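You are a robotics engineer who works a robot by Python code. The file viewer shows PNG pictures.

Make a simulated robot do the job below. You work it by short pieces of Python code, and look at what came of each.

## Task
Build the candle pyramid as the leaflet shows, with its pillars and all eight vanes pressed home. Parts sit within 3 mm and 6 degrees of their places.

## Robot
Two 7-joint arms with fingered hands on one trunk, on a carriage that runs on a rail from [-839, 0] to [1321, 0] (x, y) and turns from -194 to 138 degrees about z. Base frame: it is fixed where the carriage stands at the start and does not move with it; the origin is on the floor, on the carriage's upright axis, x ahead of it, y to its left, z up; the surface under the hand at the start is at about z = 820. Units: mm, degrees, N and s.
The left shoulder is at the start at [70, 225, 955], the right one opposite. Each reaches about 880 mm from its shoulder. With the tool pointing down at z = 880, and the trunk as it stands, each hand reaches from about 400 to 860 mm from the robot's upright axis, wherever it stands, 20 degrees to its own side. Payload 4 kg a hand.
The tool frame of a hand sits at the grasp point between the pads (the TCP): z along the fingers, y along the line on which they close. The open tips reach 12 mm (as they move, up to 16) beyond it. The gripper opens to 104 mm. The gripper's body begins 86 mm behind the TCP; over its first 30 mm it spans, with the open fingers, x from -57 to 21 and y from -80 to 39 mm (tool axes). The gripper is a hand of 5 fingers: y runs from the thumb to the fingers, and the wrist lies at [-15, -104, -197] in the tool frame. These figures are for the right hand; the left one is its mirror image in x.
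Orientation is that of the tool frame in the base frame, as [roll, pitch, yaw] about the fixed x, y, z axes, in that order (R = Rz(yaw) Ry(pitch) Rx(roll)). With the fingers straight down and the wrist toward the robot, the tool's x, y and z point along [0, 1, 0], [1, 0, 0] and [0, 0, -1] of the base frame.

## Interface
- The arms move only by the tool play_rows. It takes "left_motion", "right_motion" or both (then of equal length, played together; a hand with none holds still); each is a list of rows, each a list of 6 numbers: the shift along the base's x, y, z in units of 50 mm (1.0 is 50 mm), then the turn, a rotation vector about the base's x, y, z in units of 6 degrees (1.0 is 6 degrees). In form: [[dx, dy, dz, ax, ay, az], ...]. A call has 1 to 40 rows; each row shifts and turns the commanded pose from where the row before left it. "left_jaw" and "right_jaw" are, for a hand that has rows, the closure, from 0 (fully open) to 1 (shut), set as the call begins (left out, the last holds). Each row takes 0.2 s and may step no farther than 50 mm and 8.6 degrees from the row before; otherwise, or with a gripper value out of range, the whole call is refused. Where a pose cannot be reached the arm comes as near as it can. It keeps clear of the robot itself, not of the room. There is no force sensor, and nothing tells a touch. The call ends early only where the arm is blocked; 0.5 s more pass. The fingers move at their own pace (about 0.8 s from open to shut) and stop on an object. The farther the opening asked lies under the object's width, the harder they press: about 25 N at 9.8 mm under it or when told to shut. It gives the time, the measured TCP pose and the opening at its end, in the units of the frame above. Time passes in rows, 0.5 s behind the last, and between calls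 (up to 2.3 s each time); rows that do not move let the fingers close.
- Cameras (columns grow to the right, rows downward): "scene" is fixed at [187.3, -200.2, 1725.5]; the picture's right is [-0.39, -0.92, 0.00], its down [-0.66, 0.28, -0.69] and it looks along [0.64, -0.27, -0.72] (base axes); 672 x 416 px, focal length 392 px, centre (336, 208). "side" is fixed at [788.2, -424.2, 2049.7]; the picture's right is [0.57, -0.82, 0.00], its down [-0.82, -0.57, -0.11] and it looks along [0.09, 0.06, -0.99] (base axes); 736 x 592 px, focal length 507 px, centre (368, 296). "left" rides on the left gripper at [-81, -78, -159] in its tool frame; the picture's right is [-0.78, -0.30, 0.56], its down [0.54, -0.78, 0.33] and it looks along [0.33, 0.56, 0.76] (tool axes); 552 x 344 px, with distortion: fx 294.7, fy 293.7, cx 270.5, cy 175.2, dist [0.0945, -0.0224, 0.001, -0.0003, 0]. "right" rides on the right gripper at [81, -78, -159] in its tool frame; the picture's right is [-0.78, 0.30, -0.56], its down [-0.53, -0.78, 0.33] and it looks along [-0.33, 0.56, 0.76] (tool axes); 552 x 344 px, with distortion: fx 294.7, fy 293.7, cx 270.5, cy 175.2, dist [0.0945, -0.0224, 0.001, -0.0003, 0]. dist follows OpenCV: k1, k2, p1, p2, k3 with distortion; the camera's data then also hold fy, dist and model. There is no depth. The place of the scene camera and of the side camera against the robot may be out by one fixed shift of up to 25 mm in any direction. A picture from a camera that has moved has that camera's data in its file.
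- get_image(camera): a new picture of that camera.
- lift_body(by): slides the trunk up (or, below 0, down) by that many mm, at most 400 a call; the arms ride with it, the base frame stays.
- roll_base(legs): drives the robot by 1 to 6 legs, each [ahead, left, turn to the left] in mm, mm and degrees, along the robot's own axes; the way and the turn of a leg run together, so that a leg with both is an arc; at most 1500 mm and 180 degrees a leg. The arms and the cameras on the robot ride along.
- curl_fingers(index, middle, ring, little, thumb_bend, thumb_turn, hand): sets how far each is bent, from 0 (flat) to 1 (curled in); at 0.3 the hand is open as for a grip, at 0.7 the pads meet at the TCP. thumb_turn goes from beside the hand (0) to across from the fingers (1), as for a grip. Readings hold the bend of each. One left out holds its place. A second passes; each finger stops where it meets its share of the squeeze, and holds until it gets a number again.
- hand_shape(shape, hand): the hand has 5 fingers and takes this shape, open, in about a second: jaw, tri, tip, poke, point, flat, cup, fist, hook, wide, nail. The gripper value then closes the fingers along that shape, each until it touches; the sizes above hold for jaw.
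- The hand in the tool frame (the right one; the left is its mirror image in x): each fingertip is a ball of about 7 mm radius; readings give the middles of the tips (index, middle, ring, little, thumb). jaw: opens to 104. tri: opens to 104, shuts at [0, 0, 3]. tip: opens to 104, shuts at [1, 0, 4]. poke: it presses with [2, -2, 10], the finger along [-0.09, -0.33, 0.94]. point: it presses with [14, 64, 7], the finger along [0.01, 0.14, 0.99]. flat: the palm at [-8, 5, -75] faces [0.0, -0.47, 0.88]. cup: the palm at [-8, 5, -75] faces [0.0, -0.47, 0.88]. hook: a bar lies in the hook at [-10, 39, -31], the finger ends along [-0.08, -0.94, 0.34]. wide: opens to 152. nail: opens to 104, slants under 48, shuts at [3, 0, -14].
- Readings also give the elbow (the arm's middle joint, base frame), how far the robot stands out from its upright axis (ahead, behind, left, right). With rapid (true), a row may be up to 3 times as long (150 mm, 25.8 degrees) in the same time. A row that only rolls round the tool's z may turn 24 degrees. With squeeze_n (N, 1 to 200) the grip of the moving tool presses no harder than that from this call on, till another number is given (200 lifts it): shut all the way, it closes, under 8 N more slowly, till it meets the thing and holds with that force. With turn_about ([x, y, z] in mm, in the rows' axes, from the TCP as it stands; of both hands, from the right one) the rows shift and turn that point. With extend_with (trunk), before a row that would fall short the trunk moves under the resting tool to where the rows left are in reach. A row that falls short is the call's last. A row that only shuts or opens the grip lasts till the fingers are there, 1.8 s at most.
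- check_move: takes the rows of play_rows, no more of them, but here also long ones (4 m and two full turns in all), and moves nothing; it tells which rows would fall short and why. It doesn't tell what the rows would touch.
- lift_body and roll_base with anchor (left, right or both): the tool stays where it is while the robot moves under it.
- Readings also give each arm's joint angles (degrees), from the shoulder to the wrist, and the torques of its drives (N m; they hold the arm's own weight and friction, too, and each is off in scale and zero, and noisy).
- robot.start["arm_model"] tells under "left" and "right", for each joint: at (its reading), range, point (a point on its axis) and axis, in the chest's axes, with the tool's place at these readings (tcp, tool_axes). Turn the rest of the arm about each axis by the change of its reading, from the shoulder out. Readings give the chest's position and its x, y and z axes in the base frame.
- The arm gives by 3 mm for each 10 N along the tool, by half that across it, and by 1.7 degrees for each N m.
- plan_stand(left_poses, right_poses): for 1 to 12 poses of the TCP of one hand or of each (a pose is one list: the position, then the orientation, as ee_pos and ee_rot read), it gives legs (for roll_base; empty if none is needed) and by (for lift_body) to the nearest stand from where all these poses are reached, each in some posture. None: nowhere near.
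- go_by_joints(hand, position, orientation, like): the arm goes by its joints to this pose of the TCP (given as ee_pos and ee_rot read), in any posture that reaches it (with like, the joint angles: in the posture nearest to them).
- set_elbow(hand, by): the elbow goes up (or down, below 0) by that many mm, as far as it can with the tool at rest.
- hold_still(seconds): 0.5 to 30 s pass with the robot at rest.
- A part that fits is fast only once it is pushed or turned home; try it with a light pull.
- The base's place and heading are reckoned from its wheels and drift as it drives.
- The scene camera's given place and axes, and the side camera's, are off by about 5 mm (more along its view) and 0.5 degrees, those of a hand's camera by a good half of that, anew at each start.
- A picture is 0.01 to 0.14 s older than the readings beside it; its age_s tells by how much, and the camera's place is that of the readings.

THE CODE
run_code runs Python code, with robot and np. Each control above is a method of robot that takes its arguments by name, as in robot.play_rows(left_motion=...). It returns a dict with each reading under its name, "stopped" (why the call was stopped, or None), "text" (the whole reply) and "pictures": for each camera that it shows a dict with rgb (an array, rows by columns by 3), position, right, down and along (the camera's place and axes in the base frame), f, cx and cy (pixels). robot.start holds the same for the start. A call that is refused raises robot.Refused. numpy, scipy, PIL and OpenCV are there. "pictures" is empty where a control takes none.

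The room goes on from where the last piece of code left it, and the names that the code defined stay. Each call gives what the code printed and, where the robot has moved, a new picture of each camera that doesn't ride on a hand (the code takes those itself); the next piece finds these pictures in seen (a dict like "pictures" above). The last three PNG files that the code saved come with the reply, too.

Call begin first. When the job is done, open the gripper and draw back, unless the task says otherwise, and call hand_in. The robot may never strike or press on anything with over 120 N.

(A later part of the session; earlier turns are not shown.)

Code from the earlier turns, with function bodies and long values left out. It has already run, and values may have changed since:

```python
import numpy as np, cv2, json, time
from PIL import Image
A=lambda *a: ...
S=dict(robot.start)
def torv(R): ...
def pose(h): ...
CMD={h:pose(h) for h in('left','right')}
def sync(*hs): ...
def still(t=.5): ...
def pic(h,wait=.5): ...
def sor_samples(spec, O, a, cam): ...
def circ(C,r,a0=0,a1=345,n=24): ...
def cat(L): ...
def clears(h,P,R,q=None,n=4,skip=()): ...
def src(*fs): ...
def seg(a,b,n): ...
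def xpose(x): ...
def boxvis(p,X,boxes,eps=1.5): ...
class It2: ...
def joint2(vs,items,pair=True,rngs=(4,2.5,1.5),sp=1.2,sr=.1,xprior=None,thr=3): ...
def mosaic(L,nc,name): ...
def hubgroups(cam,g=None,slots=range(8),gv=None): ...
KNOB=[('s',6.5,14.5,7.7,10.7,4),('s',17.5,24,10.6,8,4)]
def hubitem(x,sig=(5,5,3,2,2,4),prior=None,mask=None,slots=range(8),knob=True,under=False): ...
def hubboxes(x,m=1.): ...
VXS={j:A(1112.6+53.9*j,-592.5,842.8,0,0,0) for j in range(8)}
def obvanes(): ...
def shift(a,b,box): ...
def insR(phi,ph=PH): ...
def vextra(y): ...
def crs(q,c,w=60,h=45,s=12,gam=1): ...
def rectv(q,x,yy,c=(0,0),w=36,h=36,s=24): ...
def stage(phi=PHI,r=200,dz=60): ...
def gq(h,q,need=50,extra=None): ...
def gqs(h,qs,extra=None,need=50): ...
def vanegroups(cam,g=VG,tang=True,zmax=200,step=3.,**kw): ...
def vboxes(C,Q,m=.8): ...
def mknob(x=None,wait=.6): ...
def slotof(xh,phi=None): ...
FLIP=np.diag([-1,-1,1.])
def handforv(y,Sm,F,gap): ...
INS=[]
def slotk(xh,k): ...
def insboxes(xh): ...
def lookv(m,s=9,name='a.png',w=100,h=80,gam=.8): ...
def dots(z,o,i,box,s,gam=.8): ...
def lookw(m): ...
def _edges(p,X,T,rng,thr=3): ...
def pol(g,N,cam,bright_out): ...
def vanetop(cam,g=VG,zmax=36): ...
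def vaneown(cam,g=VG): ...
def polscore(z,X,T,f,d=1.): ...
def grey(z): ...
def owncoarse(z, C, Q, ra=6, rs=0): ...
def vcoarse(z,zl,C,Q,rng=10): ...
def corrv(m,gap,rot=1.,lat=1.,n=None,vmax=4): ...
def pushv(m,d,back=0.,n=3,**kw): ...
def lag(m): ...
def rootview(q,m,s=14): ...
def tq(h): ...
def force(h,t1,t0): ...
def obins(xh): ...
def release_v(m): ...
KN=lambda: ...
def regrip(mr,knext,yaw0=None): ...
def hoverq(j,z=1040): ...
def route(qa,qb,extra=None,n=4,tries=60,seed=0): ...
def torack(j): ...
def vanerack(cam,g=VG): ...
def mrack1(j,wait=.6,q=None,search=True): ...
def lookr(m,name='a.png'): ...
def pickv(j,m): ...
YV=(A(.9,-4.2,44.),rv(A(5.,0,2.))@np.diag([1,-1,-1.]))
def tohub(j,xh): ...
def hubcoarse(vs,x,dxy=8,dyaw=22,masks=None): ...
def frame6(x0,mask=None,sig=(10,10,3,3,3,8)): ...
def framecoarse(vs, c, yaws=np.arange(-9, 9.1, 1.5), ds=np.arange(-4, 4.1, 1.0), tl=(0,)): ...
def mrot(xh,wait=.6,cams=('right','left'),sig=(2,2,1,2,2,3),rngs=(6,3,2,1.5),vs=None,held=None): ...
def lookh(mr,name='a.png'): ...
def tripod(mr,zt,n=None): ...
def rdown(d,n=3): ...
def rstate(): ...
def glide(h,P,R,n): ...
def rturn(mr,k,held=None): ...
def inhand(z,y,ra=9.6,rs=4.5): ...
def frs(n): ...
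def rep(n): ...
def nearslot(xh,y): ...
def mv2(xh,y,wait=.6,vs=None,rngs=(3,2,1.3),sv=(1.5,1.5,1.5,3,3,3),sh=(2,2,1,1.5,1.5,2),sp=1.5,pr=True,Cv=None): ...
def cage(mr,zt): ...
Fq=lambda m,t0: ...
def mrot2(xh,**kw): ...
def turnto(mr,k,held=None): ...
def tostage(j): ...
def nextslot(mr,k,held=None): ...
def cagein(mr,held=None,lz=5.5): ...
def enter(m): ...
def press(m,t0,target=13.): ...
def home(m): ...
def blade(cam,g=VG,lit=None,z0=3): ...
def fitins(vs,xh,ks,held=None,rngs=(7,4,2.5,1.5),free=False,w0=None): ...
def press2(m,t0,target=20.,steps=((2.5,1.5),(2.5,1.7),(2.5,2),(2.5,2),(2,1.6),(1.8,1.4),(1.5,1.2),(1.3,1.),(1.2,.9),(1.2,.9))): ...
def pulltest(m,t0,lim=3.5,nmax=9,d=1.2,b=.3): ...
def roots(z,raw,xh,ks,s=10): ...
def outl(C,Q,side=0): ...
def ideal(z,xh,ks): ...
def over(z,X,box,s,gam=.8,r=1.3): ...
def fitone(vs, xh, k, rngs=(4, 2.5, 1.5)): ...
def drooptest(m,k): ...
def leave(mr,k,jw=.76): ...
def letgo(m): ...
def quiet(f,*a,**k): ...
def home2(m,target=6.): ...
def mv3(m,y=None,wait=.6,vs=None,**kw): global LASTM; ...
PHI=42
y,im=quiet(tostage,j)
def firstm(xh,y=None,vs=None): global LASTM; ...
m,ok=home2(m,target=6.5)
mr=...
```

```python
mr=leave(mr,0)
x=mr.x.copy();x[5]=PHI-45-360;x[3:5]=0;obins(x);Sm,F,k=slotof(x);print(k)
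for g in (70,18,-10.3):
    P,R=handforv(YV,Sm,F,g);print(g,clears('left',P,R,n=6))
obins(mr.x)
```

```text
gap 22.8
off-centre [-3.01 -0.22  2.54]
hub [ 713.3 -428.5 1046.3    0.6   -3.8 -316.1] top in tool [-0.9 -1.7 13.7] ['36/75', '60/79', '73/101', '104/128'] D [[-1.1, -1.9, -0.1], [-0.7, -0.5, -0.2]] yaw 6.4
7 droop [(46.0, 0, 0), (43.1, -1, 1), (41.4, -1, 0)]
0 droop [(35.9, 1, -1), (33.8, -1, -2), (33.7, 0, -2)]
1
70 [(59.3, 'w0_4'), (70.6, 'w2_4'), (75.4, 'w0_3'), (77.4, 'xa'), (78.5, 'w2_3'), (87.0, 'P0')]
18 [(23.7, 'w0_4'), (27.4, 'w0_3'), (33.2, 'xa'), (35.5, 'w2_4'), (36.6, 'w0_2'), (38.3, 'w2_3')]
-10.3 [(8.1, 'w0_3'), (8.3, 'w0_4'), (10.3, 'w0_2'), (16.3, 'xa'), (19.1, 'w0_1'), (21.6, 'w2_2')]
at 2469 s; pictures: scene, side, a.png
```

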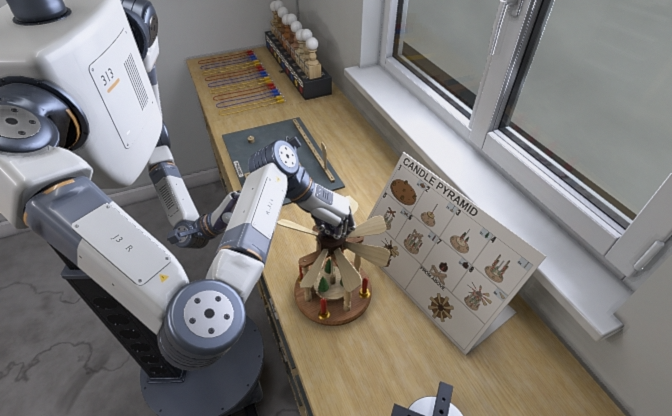

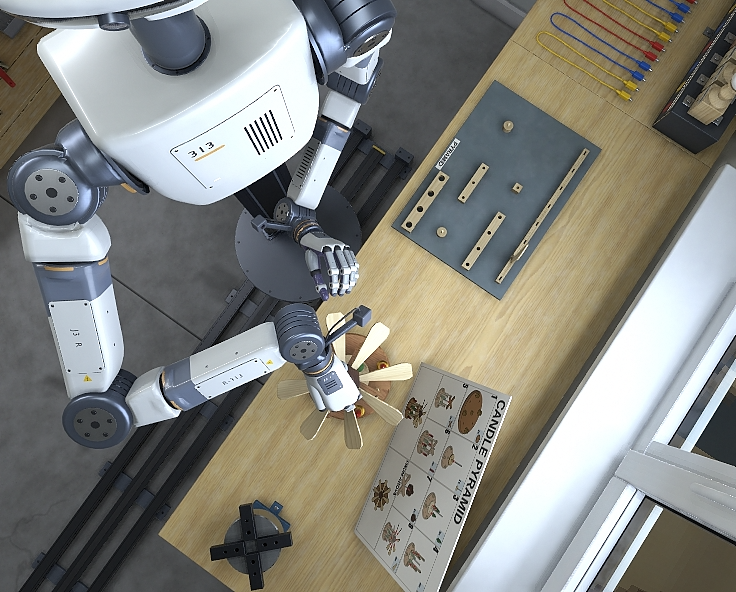

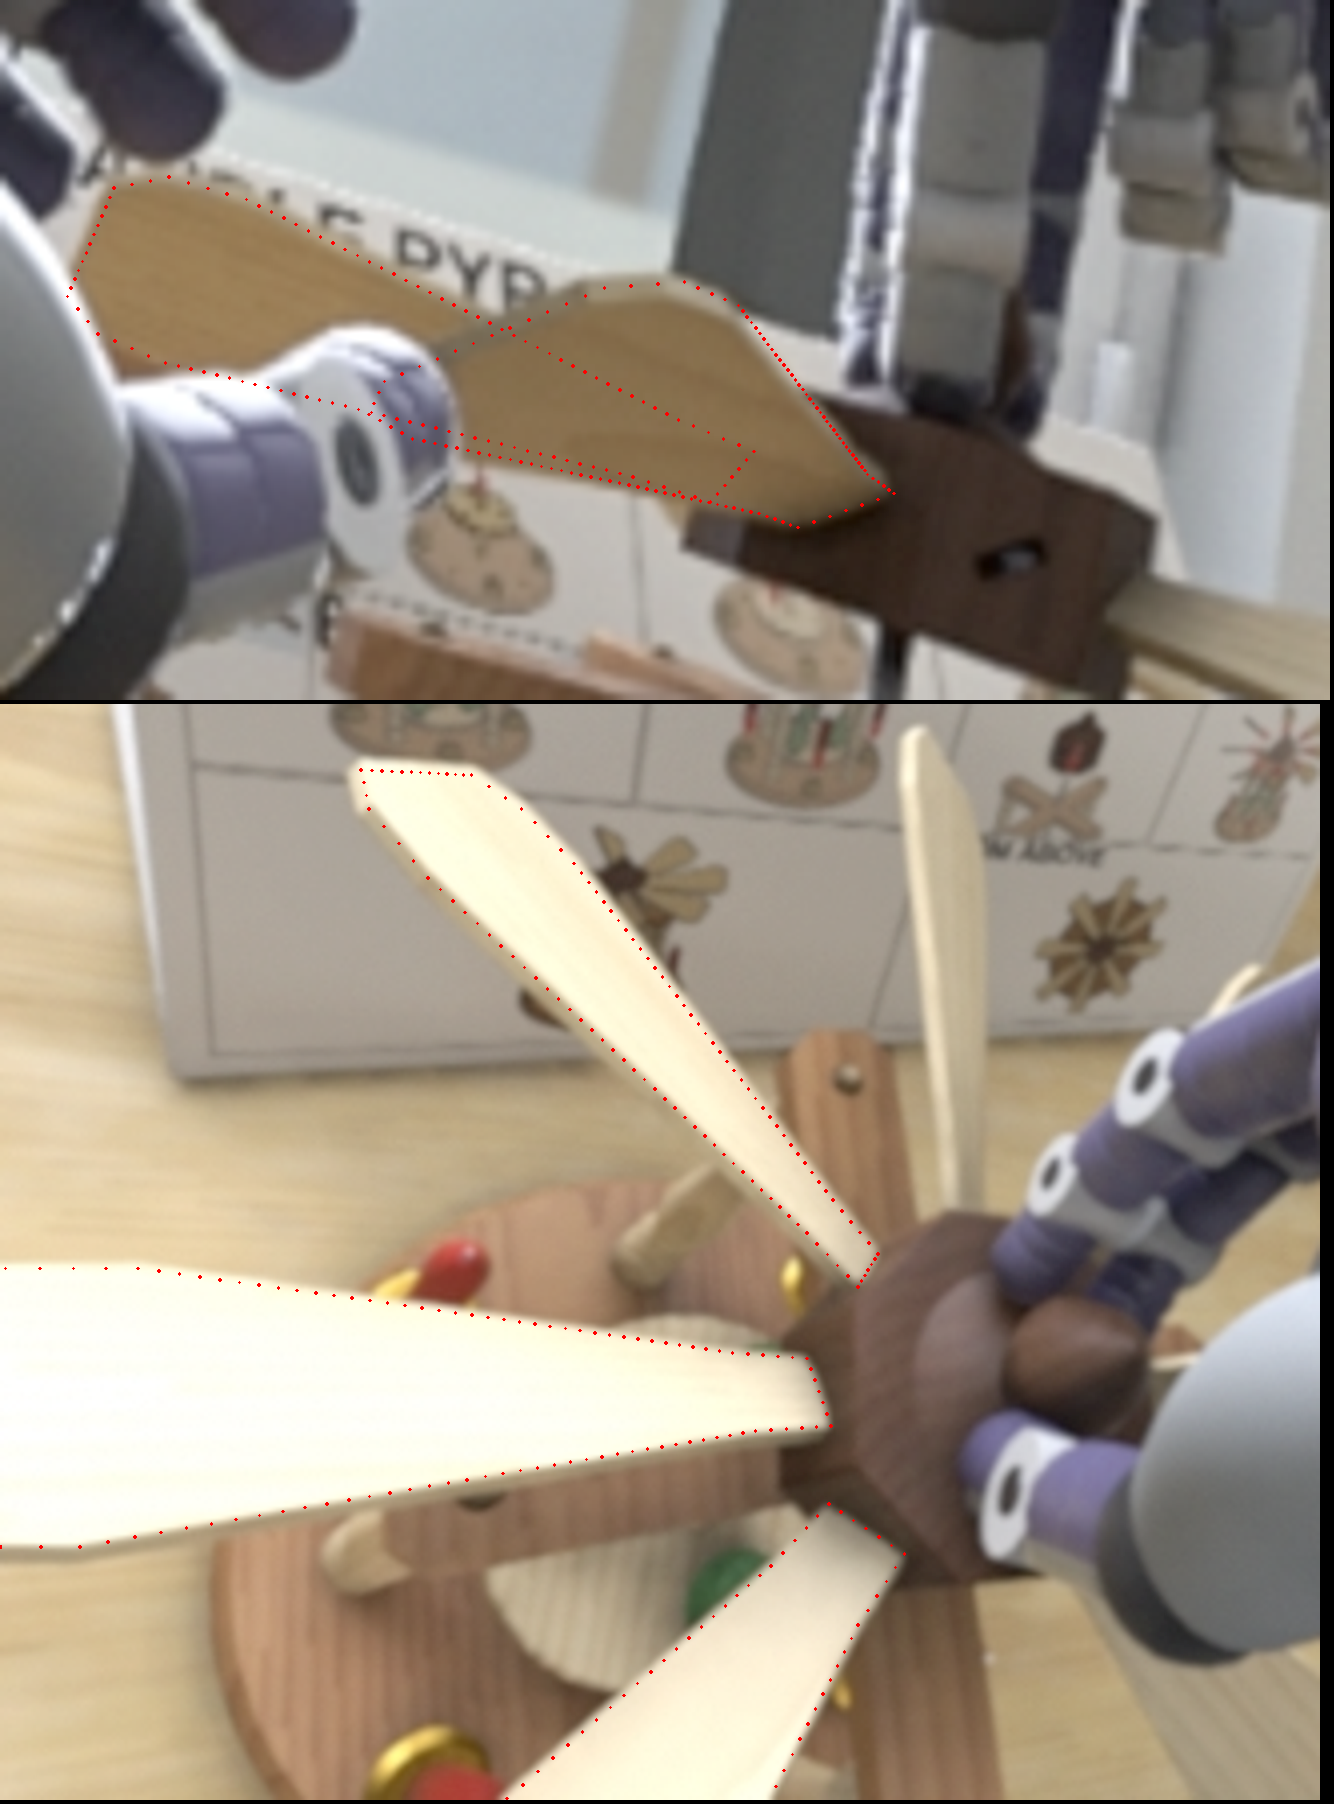

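```python
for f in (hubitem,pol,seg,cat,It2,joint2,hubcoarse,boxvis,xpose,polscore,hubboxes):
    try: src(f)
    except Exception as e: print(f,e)
print(VXS)
j=1;quiet(torack,j);mk1=mrack1(j);Image.fromarray(lookr(mk1)).save('a.png')
```

```text
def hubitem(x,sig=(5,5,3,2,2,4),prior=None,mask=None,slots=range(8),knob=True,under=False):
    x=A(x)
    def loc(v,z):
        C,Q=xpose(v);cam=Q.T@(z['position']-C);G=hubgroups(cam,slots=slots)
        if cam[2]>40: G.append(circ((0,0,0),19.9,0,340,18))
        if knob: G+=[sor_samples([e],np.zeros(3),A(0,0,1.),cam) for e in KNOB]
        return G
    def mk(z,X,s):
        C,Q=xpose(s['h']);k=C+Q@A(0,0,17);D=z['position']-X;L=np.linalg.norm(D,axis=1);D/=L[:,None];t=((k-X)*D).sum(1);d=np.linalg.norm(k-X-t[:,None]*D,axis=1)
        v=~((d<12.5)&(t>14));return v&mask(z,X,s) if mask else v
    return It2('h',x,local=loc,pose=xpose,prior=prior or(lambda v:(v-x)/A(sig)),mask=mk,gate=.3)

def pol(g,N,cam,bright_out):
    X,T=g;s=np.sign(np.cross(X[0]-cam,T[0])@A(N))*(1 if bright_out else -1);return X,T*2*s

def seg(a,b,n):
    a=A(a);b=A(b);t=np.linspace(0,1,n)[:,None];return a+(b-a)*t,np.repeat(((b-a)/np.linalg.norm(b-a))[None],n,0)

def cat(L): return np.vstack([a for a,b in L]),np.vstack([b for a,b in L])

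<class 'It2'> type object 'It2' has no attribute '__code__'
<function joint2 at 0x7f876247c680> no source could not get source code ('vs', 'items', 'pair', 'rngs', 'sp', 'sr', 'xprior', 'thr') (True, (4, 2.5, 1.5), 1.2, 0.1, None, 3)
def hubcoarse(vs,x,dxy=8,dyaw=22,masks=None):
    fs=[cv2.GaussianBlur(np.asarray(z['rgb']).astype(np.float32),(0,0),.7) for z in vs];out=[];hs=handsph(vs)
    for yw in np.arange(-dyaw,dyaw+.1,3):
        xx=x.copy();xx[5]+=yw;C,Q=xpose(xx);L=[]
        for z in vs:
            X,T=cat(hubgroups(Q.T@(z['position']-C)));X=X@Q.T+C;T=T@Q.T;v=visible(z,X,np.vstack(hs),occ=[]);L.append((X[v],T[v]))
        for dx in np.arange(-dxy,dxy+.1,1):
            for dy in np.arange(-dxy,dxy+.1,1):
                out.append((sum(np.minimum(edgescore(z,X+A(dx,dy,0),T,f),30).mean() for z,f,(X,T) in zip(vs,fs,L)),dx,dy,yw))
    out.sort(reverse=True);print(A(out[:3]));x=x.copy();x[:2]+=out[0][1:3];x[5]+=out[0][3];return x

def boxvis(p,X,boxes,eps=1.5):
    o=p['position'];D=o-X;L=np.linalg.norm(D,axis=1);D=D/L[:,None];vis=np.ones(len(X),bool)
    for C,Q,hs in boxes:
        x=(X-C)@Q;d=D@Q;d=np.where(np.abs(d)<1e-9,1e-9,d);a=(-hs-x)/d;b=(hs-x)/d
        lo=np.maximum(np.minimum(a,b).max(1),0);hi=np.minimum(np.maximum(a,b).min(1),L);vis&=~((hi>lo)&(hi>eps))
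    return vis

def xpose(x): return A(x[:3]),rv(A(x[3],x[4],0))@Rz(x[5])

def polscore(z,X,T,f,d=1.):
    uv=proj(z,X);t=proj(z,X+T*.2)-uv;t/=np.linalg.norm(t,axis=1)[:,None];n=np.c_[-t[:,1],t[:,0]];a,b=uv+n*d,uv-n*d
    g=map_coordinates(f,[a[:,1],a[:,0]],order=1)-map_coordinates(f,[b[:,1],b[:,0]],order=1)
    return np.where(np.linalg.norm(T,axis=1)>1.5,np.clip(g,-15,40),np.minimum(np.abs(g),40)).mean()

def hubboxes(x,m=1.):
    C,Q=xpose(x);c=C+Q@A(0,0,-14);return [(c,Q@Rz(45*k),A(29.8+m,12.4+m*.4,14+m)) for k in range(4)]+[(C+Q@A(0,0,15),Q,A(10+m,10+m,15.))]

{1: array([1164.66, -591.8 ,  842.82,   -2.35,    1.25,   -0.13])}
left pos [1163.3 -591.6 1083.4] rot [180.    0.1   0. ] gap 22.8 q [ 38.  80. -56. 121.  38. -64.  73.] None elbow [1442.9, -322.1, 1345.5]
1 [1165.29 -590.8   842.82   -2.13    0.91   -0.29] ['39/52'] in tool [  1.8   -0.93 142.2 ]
at 2483 s; pictures: scene, side, a.png
```

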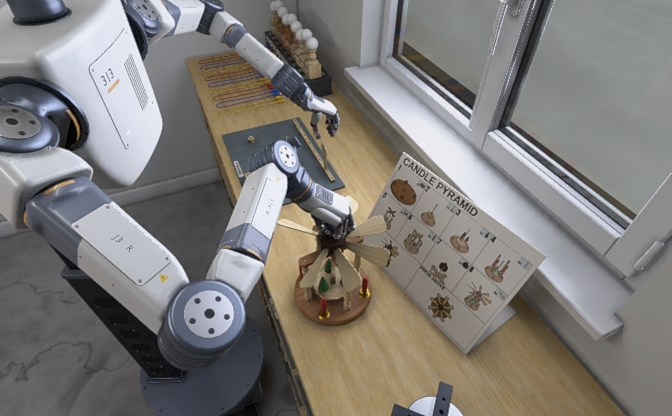

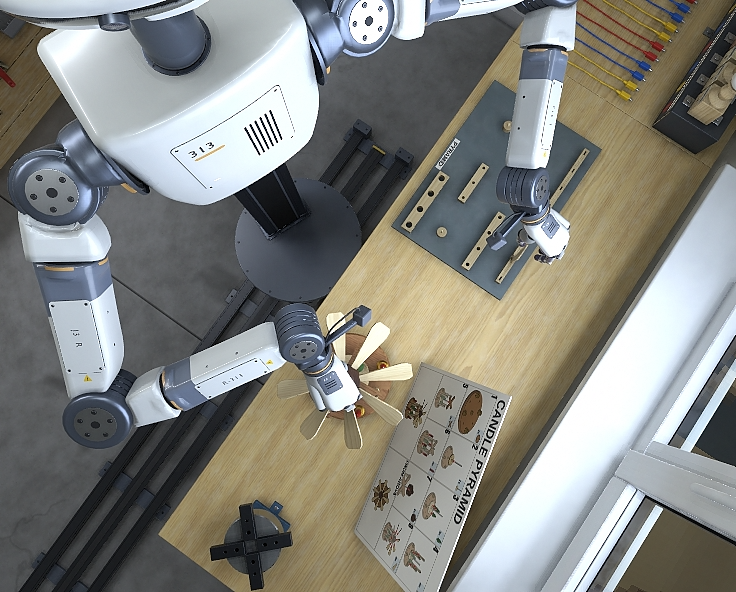

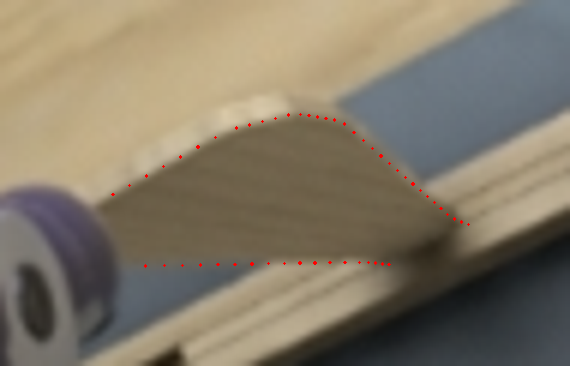

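```python
q=pickv(j,mk1)
```

```text
1 [1164.72 -590.5   842.9    -1.95    1.11   -0.6 ] ['39/49'] in tool [ 0.94  1.08 82.67]
1 [1164.7  -591.06  842.97   -2.31    0.86   -0.65] ['37/45'] in tool [ 1.4   1.73 44.69]
last correction [ 0.58 -0.51  0.33]
gap 0.5
at 2494 s; pictures: scene, side, a.png
```

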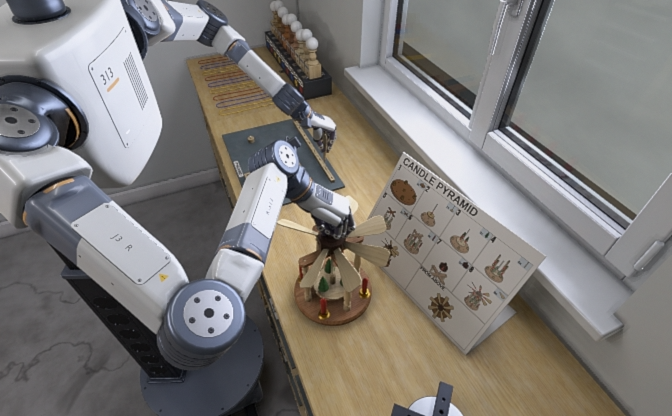

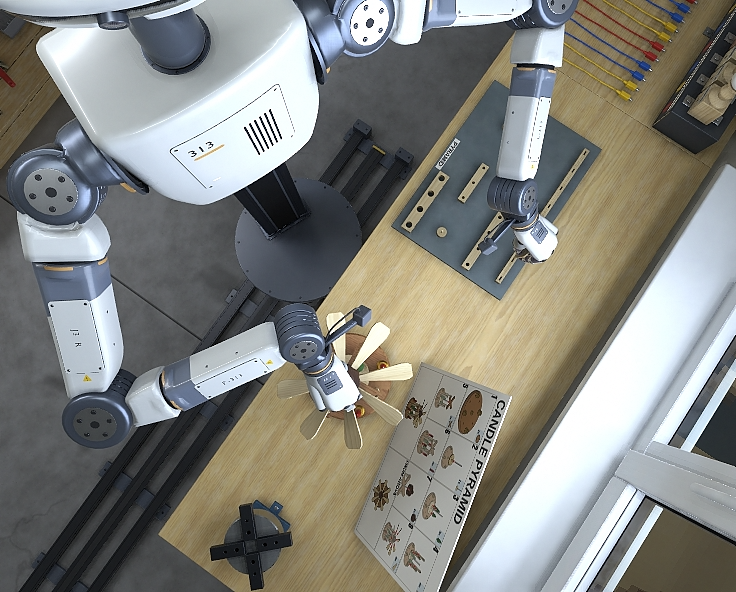

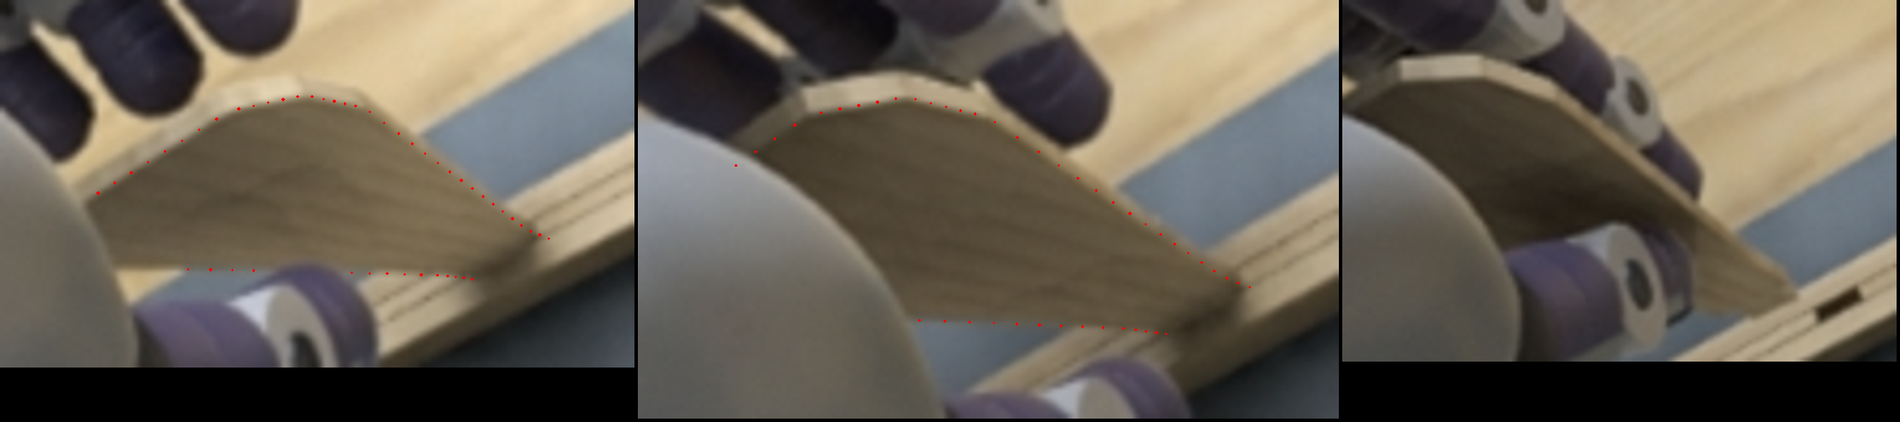

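```python
y,im=quiet(tostage,j);mr=mrot2(mr.x,held=y)
_hubitem0=hubitem;_insboxes0=insboxes;NOINS=[False];ROT=[True]
def insboxes(xh): return [] if NOINS[0] else _insboxes0(xh)
def bladeloc(k):
    Sm,F=slotk(np.zeros(6),k);return Sm,F@FLIP
def hubitem(x,sig=(5,5,3,2,2,4),prior=None,mask=None,slots=range(8),knob=True,under=False):
    if not ROT[0]: return _hubitem0(x,sig,prior,mask,slots,knob,under)
    x=A(x)
    def loc(v,z):
        C,Q=xpose(v);cam=Q.T@(z['position']-C);G=hubgroups(cam,slots=slots)
        if cam[2]>40: G.append(circ((0,0,0),19.9,0,340,18))
        if knob: G+=[sor_samples([e],np.zeros(3),A(0,0,1.),cam) for e in KNOB]
        for k in INS:
            c,q=bladeloc(k);cl=q.T@(cam-c)
            if abs(cl[1])/np.linalg.norm(cl-A(0,0,60))<.25 or z['cam']=='left' and cl[1]>0: continue
            G+=[(X[::2]@q.T+c,T[::2]@q.T) for X,T in blade(cl,z0=6)]
        return G
    def mk(z,X,s):
        C,Q=xpose(s['h']);k=C+Q@A(0,0,17);D=z['position']-X;L=np.linalg.norm(D,axis=1);D/=L[:,None];t=((k-X)*D).sum(1);d=np.linalg.norm(k-X-t[:,None]*D,axis=1)
        v=~((d<12.5)&(t>14));Xl=(X-C)@Q;isb=np.hypot(Xl[:,0],Xl[:,1])>34;kk=np.round(np.degrees(np.arctan2(Xl[:,1],Xl[:,0]))/45).astype(int)%8
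        if mask:
            v[~isb]&=mask(z,X[~isb],s)
            if isb.any():
                NOINS[0]=True
                try: v[isb]&=mask(z,X[isb],s)
                finally: NOINS[0]=False
        for j in INS:
            i=isb&(kk==j)
            if i.any():
                B=hubboxes(s['h'],1.)
                for l in INS:
                    if l!=j: B+=vboxes(*slotk(s['h'],l),2)[1:]
                v[i]&=boxvis(z,X[i],B,.1)
        return v
    return It2('h',x,local=loc,pose=xpose,prior=prior or(lambda v:(v-x)/A(sig)),mask=mk,gate=.3)
m2=mrot(mr.x,vs=mr.raw,held=y)
mosaic([over(m2.vs[0],m2.o['X'][0]['h'],(0,60,400,344),4,r=1.5),over(m2.vs[1],m2.o['X'][1]['h'],(200,180,552,344),5,r=1.5)],1,'a.png')
```

```text
in hand [ 2.8 -3.8 44.2] [4.2 1.  3.2] {'l0v': '53/56'}
hub [ 713.3 -428.7 1046.6   -0.8   -3.2 -316.7] top in tool [-0.8 -1.4 13.6] ['32/74', '64/106', '75/105', '73/130'] D [[-1.2, -2.0, 0.2], [-0.3, 0.2, -0.6]] yaw 6.5
hub [ 713.6 -428.6 1046.6   -0.9   -3.8 -316.1] top in tool [-0.5 -1.7 13.6] ['93/199', '80/139', '63/97', '77/129'] D [[-1.2, -2.0, 0.1], [-0.8, -1.0, -0.5]] yaw 6.5
at 2508 s; pictures: scene, side, a.png
```

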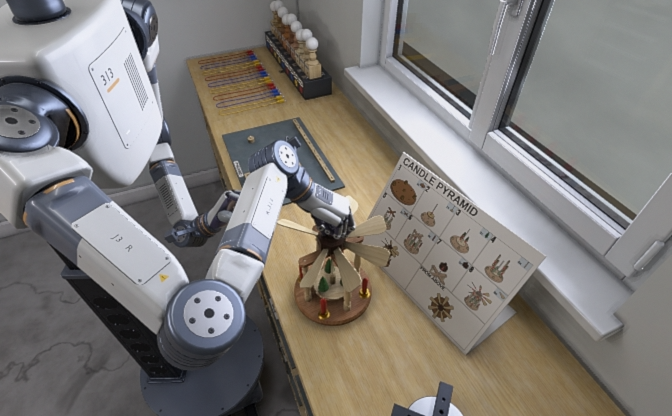

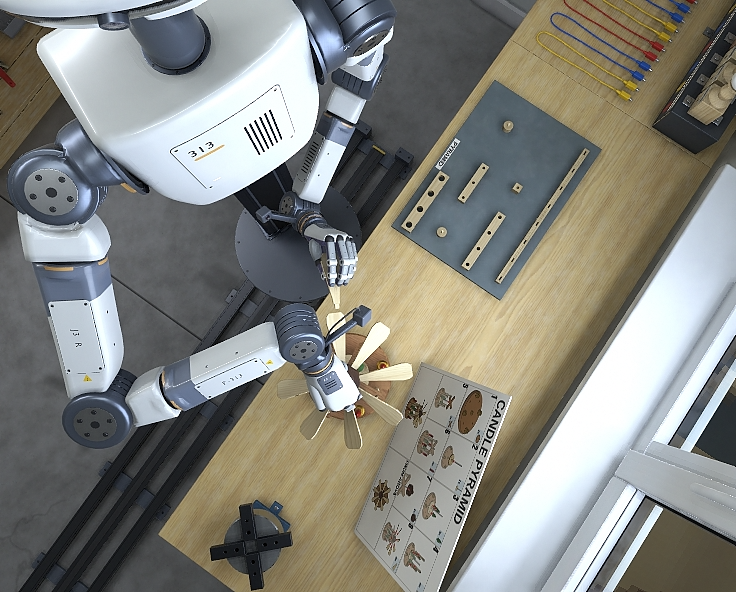

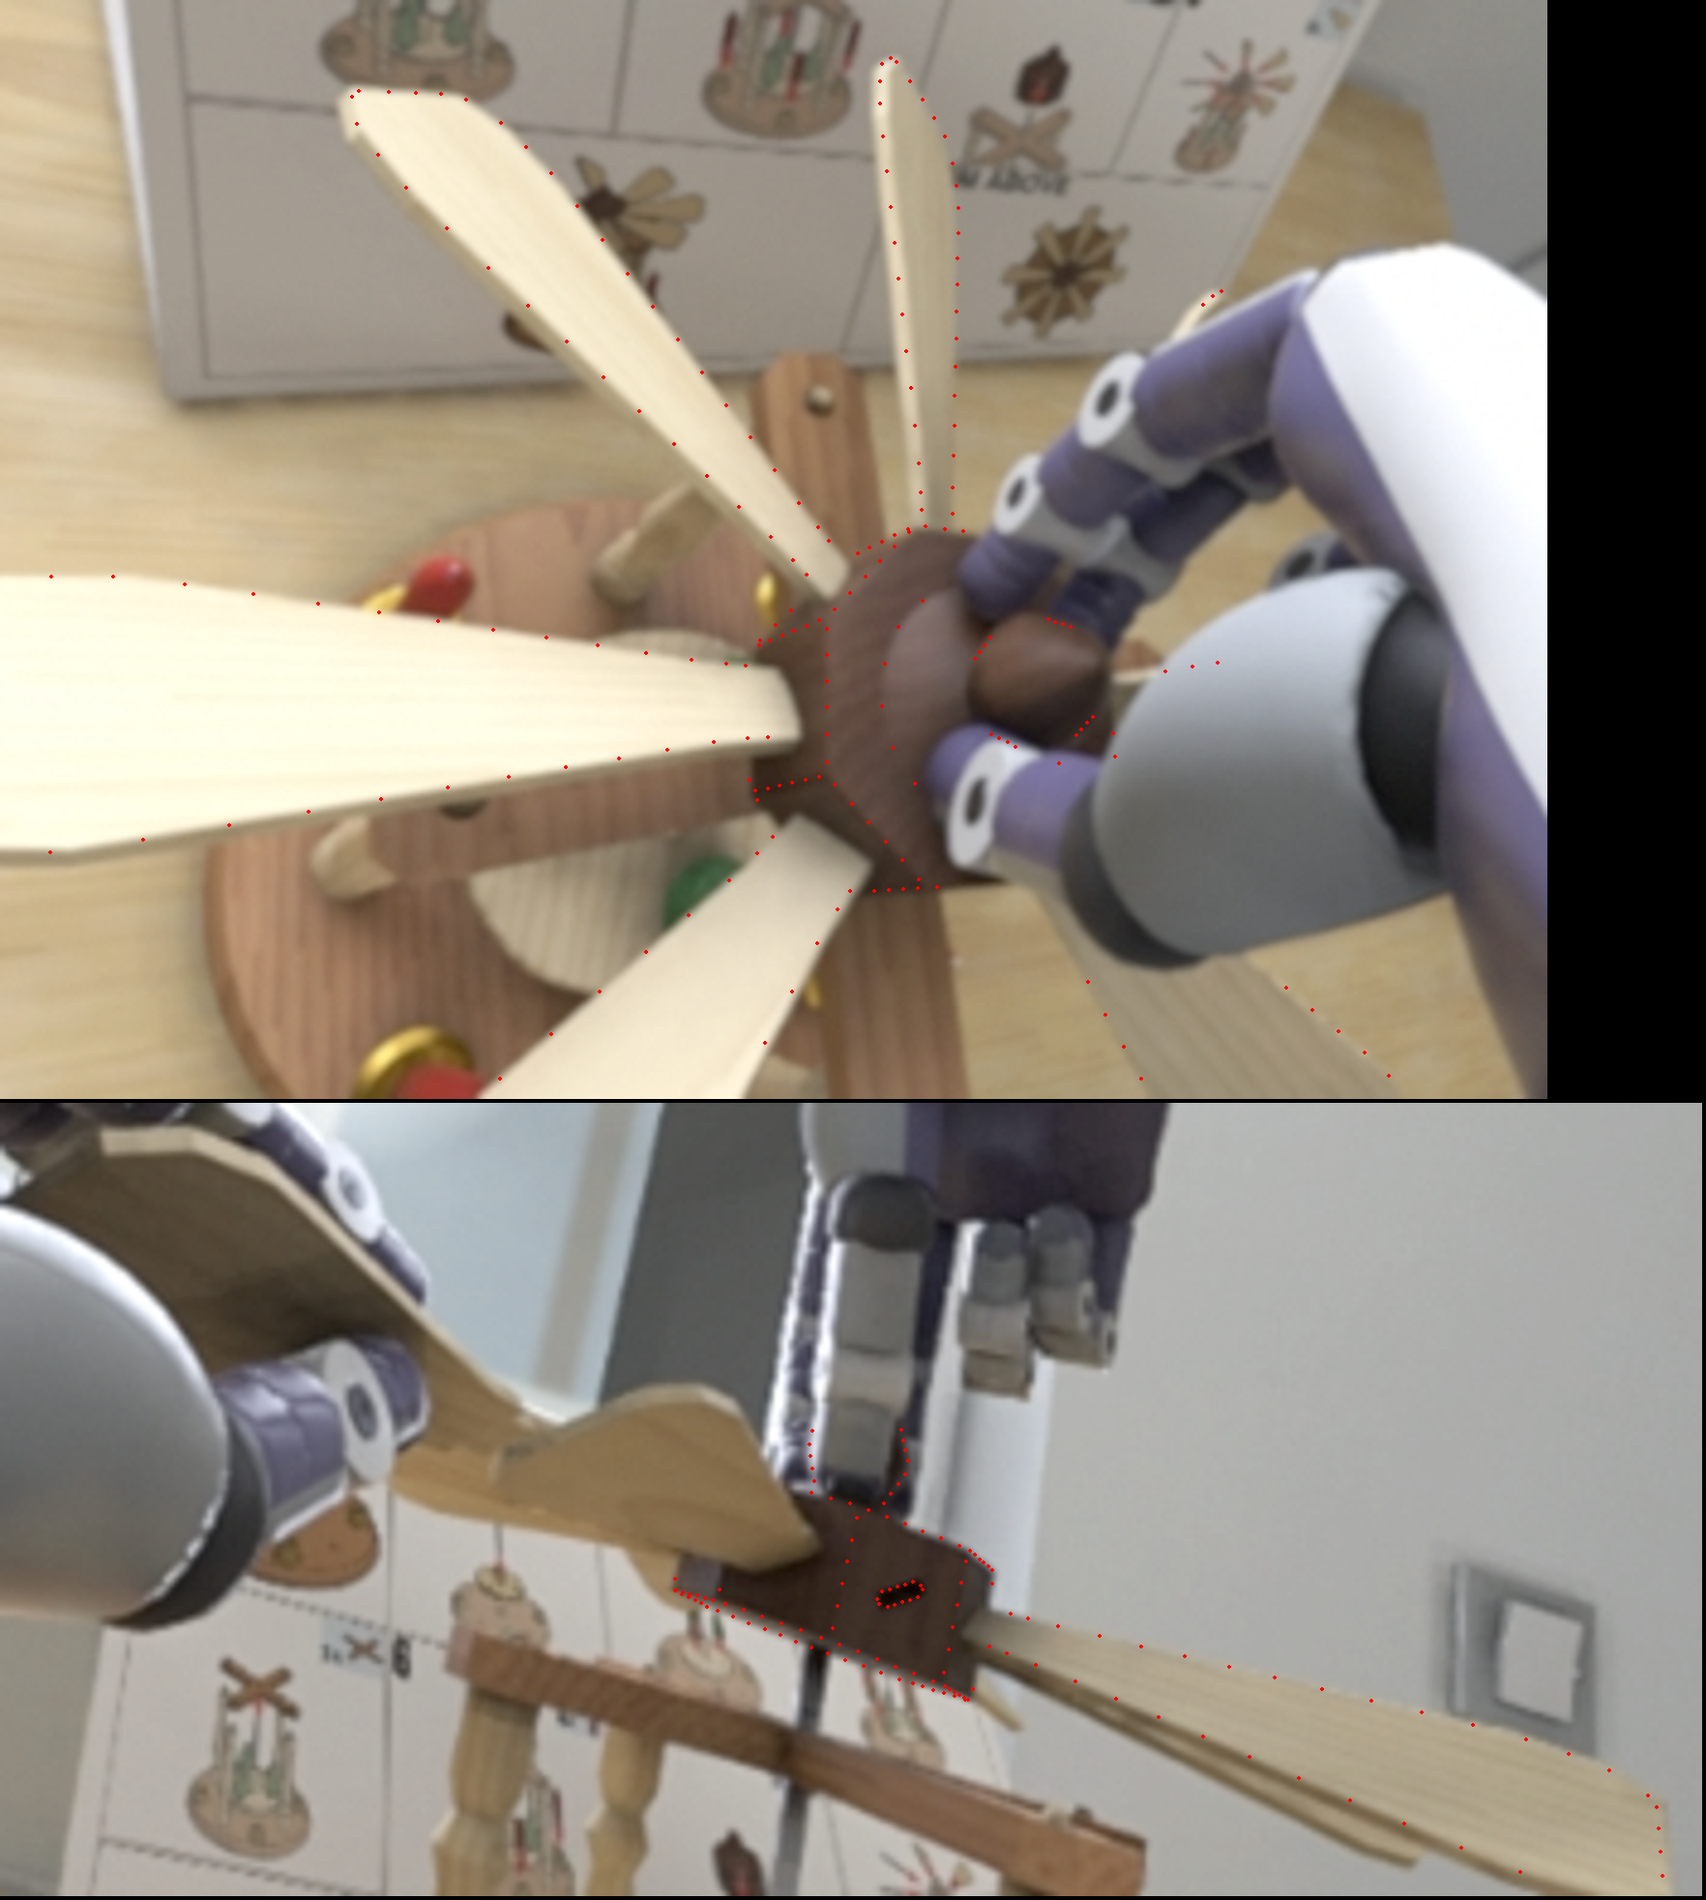

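```python
ROT[0]=False
mr=nextslot(mr,1,y);lookh(mr)
```

```text
hub [ 712.8 -430.8 1046.8    2.2   -1.2 -317.3] top in tool [-1.2  1.3 17.9] ['35/90', '70/110', '81/144', '74/131'] D [[-1.3, -2.0, -0.4], [-0.5, 0.2, -0.4]] yaw 6.3
right pos [ 715.9 -428.3 1059.6] rot [-179.9   -0.1   23.5] gap 31.0 q [ 65.  46. -86. 114.  50. -52.  31.] err [ 1.82 -4.1   0.77]
Traceback (most recent call last):
  File "code366", line 3, in <module>
    mr=nextslot(mr,1,y);lookh(mr)
  File "code315", line 7, in nextslot
    tripod(mr,13);rdown(5.5,n=4)
    ~~~~~~^^^^^^^
  File "code298", line 3, in tripod
    if np.linalg.norm(d)>5: smooth('right',p0+d,vmax=7,check=False)
                            ~~~~~~^^^^^^^^^^^^^^^^^^^^^^^^^^^^^^^^^
  File "code40", line 13, in smooth
    if r['stopped'] or np.linalg.norm(e)>4.5: print(brief(h),'err',e);raise RuntimeError('off '+str(r['stopped']))
                                                                      ^^^^^^^^^^^^^^^^^^^^^^^^^^^^^^^^^^^^^^^^^^^^
RuntimeError: off None
at 2515 s; pictures: scene, side
```

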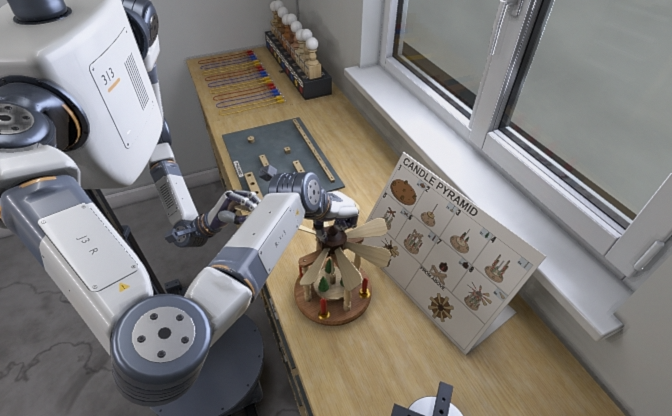

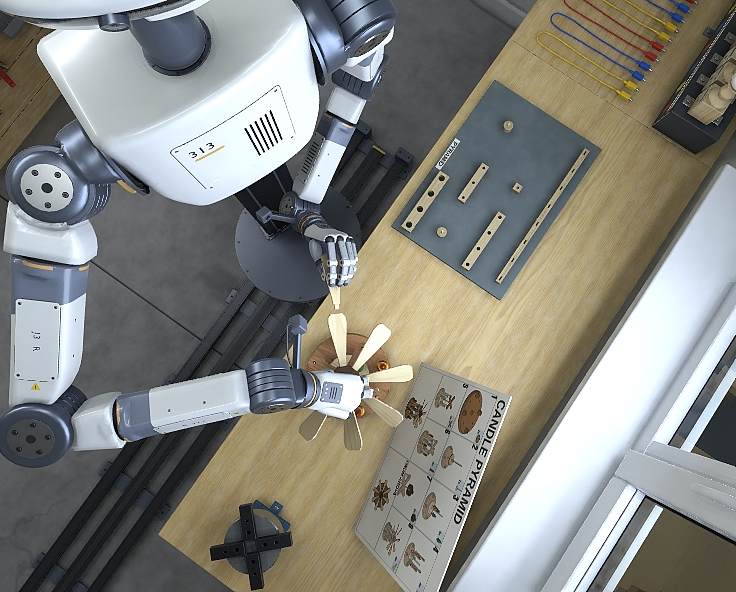

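```python
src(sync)
x=mr.x.copy();x[3:5]=(1.5,-1)
mr=mrot2(x,sig=(2,2,1,3,3,4),held=y);print(pose('right')[0]-CMD['right'][0],torv(pose('right')[1]@CMD['right'][1].T),A(S['right_fingertips'])[[0,1,4]].ravel());lookh(mr)
```

```text
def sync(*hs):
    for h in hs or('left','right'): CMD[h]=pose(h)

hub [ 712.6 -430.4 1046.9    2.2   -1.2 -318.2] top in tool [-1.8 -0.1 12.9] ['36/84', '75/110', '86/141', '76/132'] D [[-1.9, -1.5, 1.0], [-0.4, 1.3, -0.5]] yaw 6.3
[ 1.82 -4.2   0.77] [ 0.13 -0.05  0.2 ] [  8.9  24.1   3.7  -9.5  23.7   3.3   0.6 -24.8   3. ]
at 2516 s; pictures: scene, side, a.png
```

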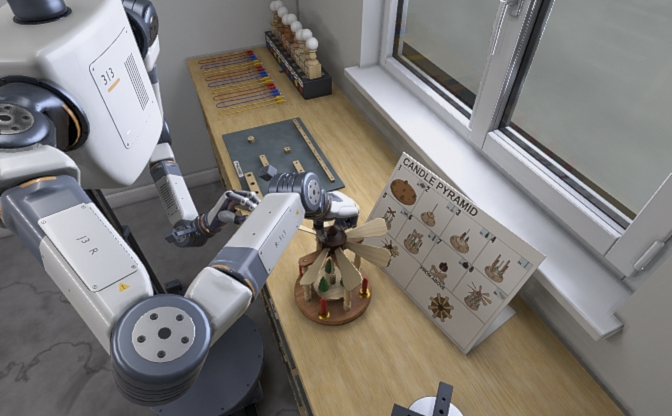

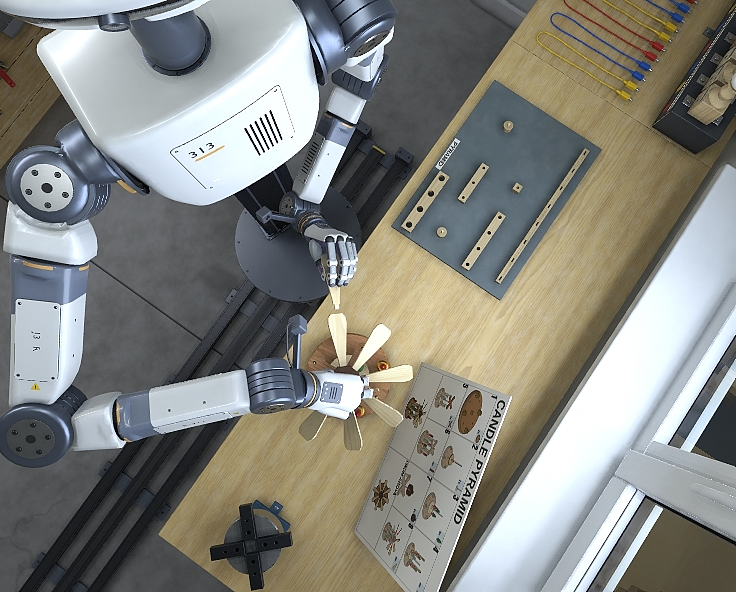

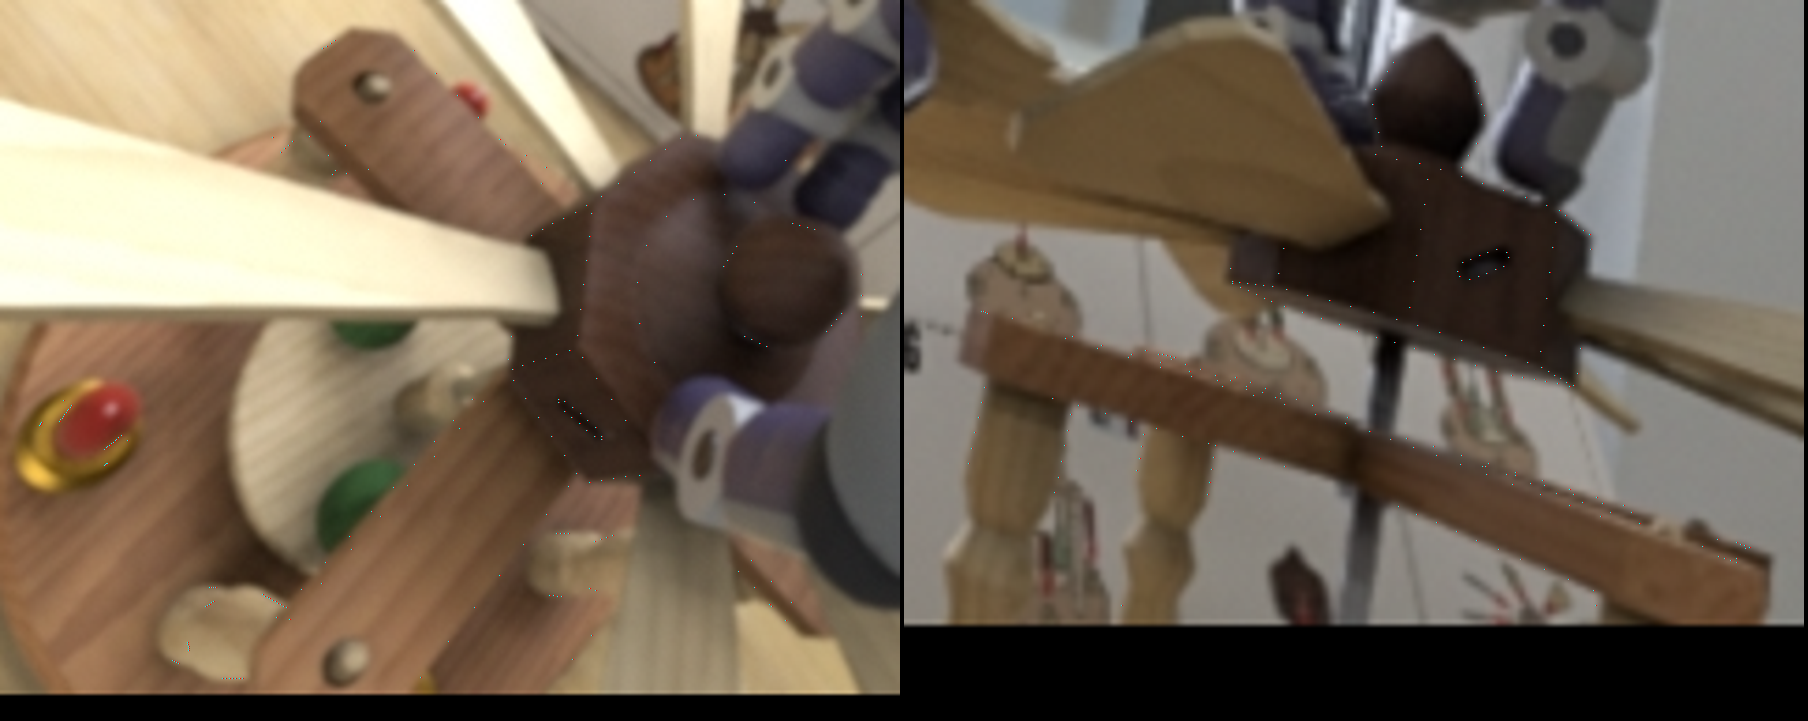

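```python
CMD['right']=(pose('right')[0],CMD['right'][1])
rdown(5.5,n=4);mr=mrot2(mr.x,sig=(2,2,1,3,3,4),held=y)
mr=turnto(mr,1,y)
if abs((PHI-(mr.x[5]+45)+180)%360-180)>4: mr=turnto(mr,1,y)
lookh(mr)
```

```text
hub [ 713.3 -430.2 1046.6   -0.8    0.7 -318.1] top in tool [-1.9  0.5 11.1] ['27/91', '63/85', '87/137', '77/130'] D [[-0.5, -0.2, 0.4], [-0.4, 0.5, -0.8]] yaw 6.2
[[37.76  0.    0.    0.  ]
 [37.32  0.   -1.    0.  ]
 [37.16 -1.    0.   -3.  ]]
hub [ 713.1 -430.4 1046.4   -0.3    0.4 -318.1] top in tool [-2.   0.3 10.7] ['28/90', '63/85', '85/137', '78/130'] D [[-0.5, -0.5, -0.1], [-0.4, 0.5, -0.8]] yaw 6.2
turn -44.926308943342576
hub [ 712.9 -429.  1046.5   -0.4    0.8 -359.4] top in tool [-1.1 -0.9 10.3] ['37/87', '77/113', '79/139', '74/131'] D [[-1.0, -0.8, -0.3], [-1.0, -1.1, -1.0]] yaw 6.2
slot az -314.4 right pos [ 714.6 -429.1 1057.5] rot [-179.9   -0.2  -21.3] gap 32.8 q [ 56.  36. -80. 118.  25. -86.  79.] lag [-0.68 -0.62  3.4 ]
at 2522 s; pictures: scene, side, a.png
```

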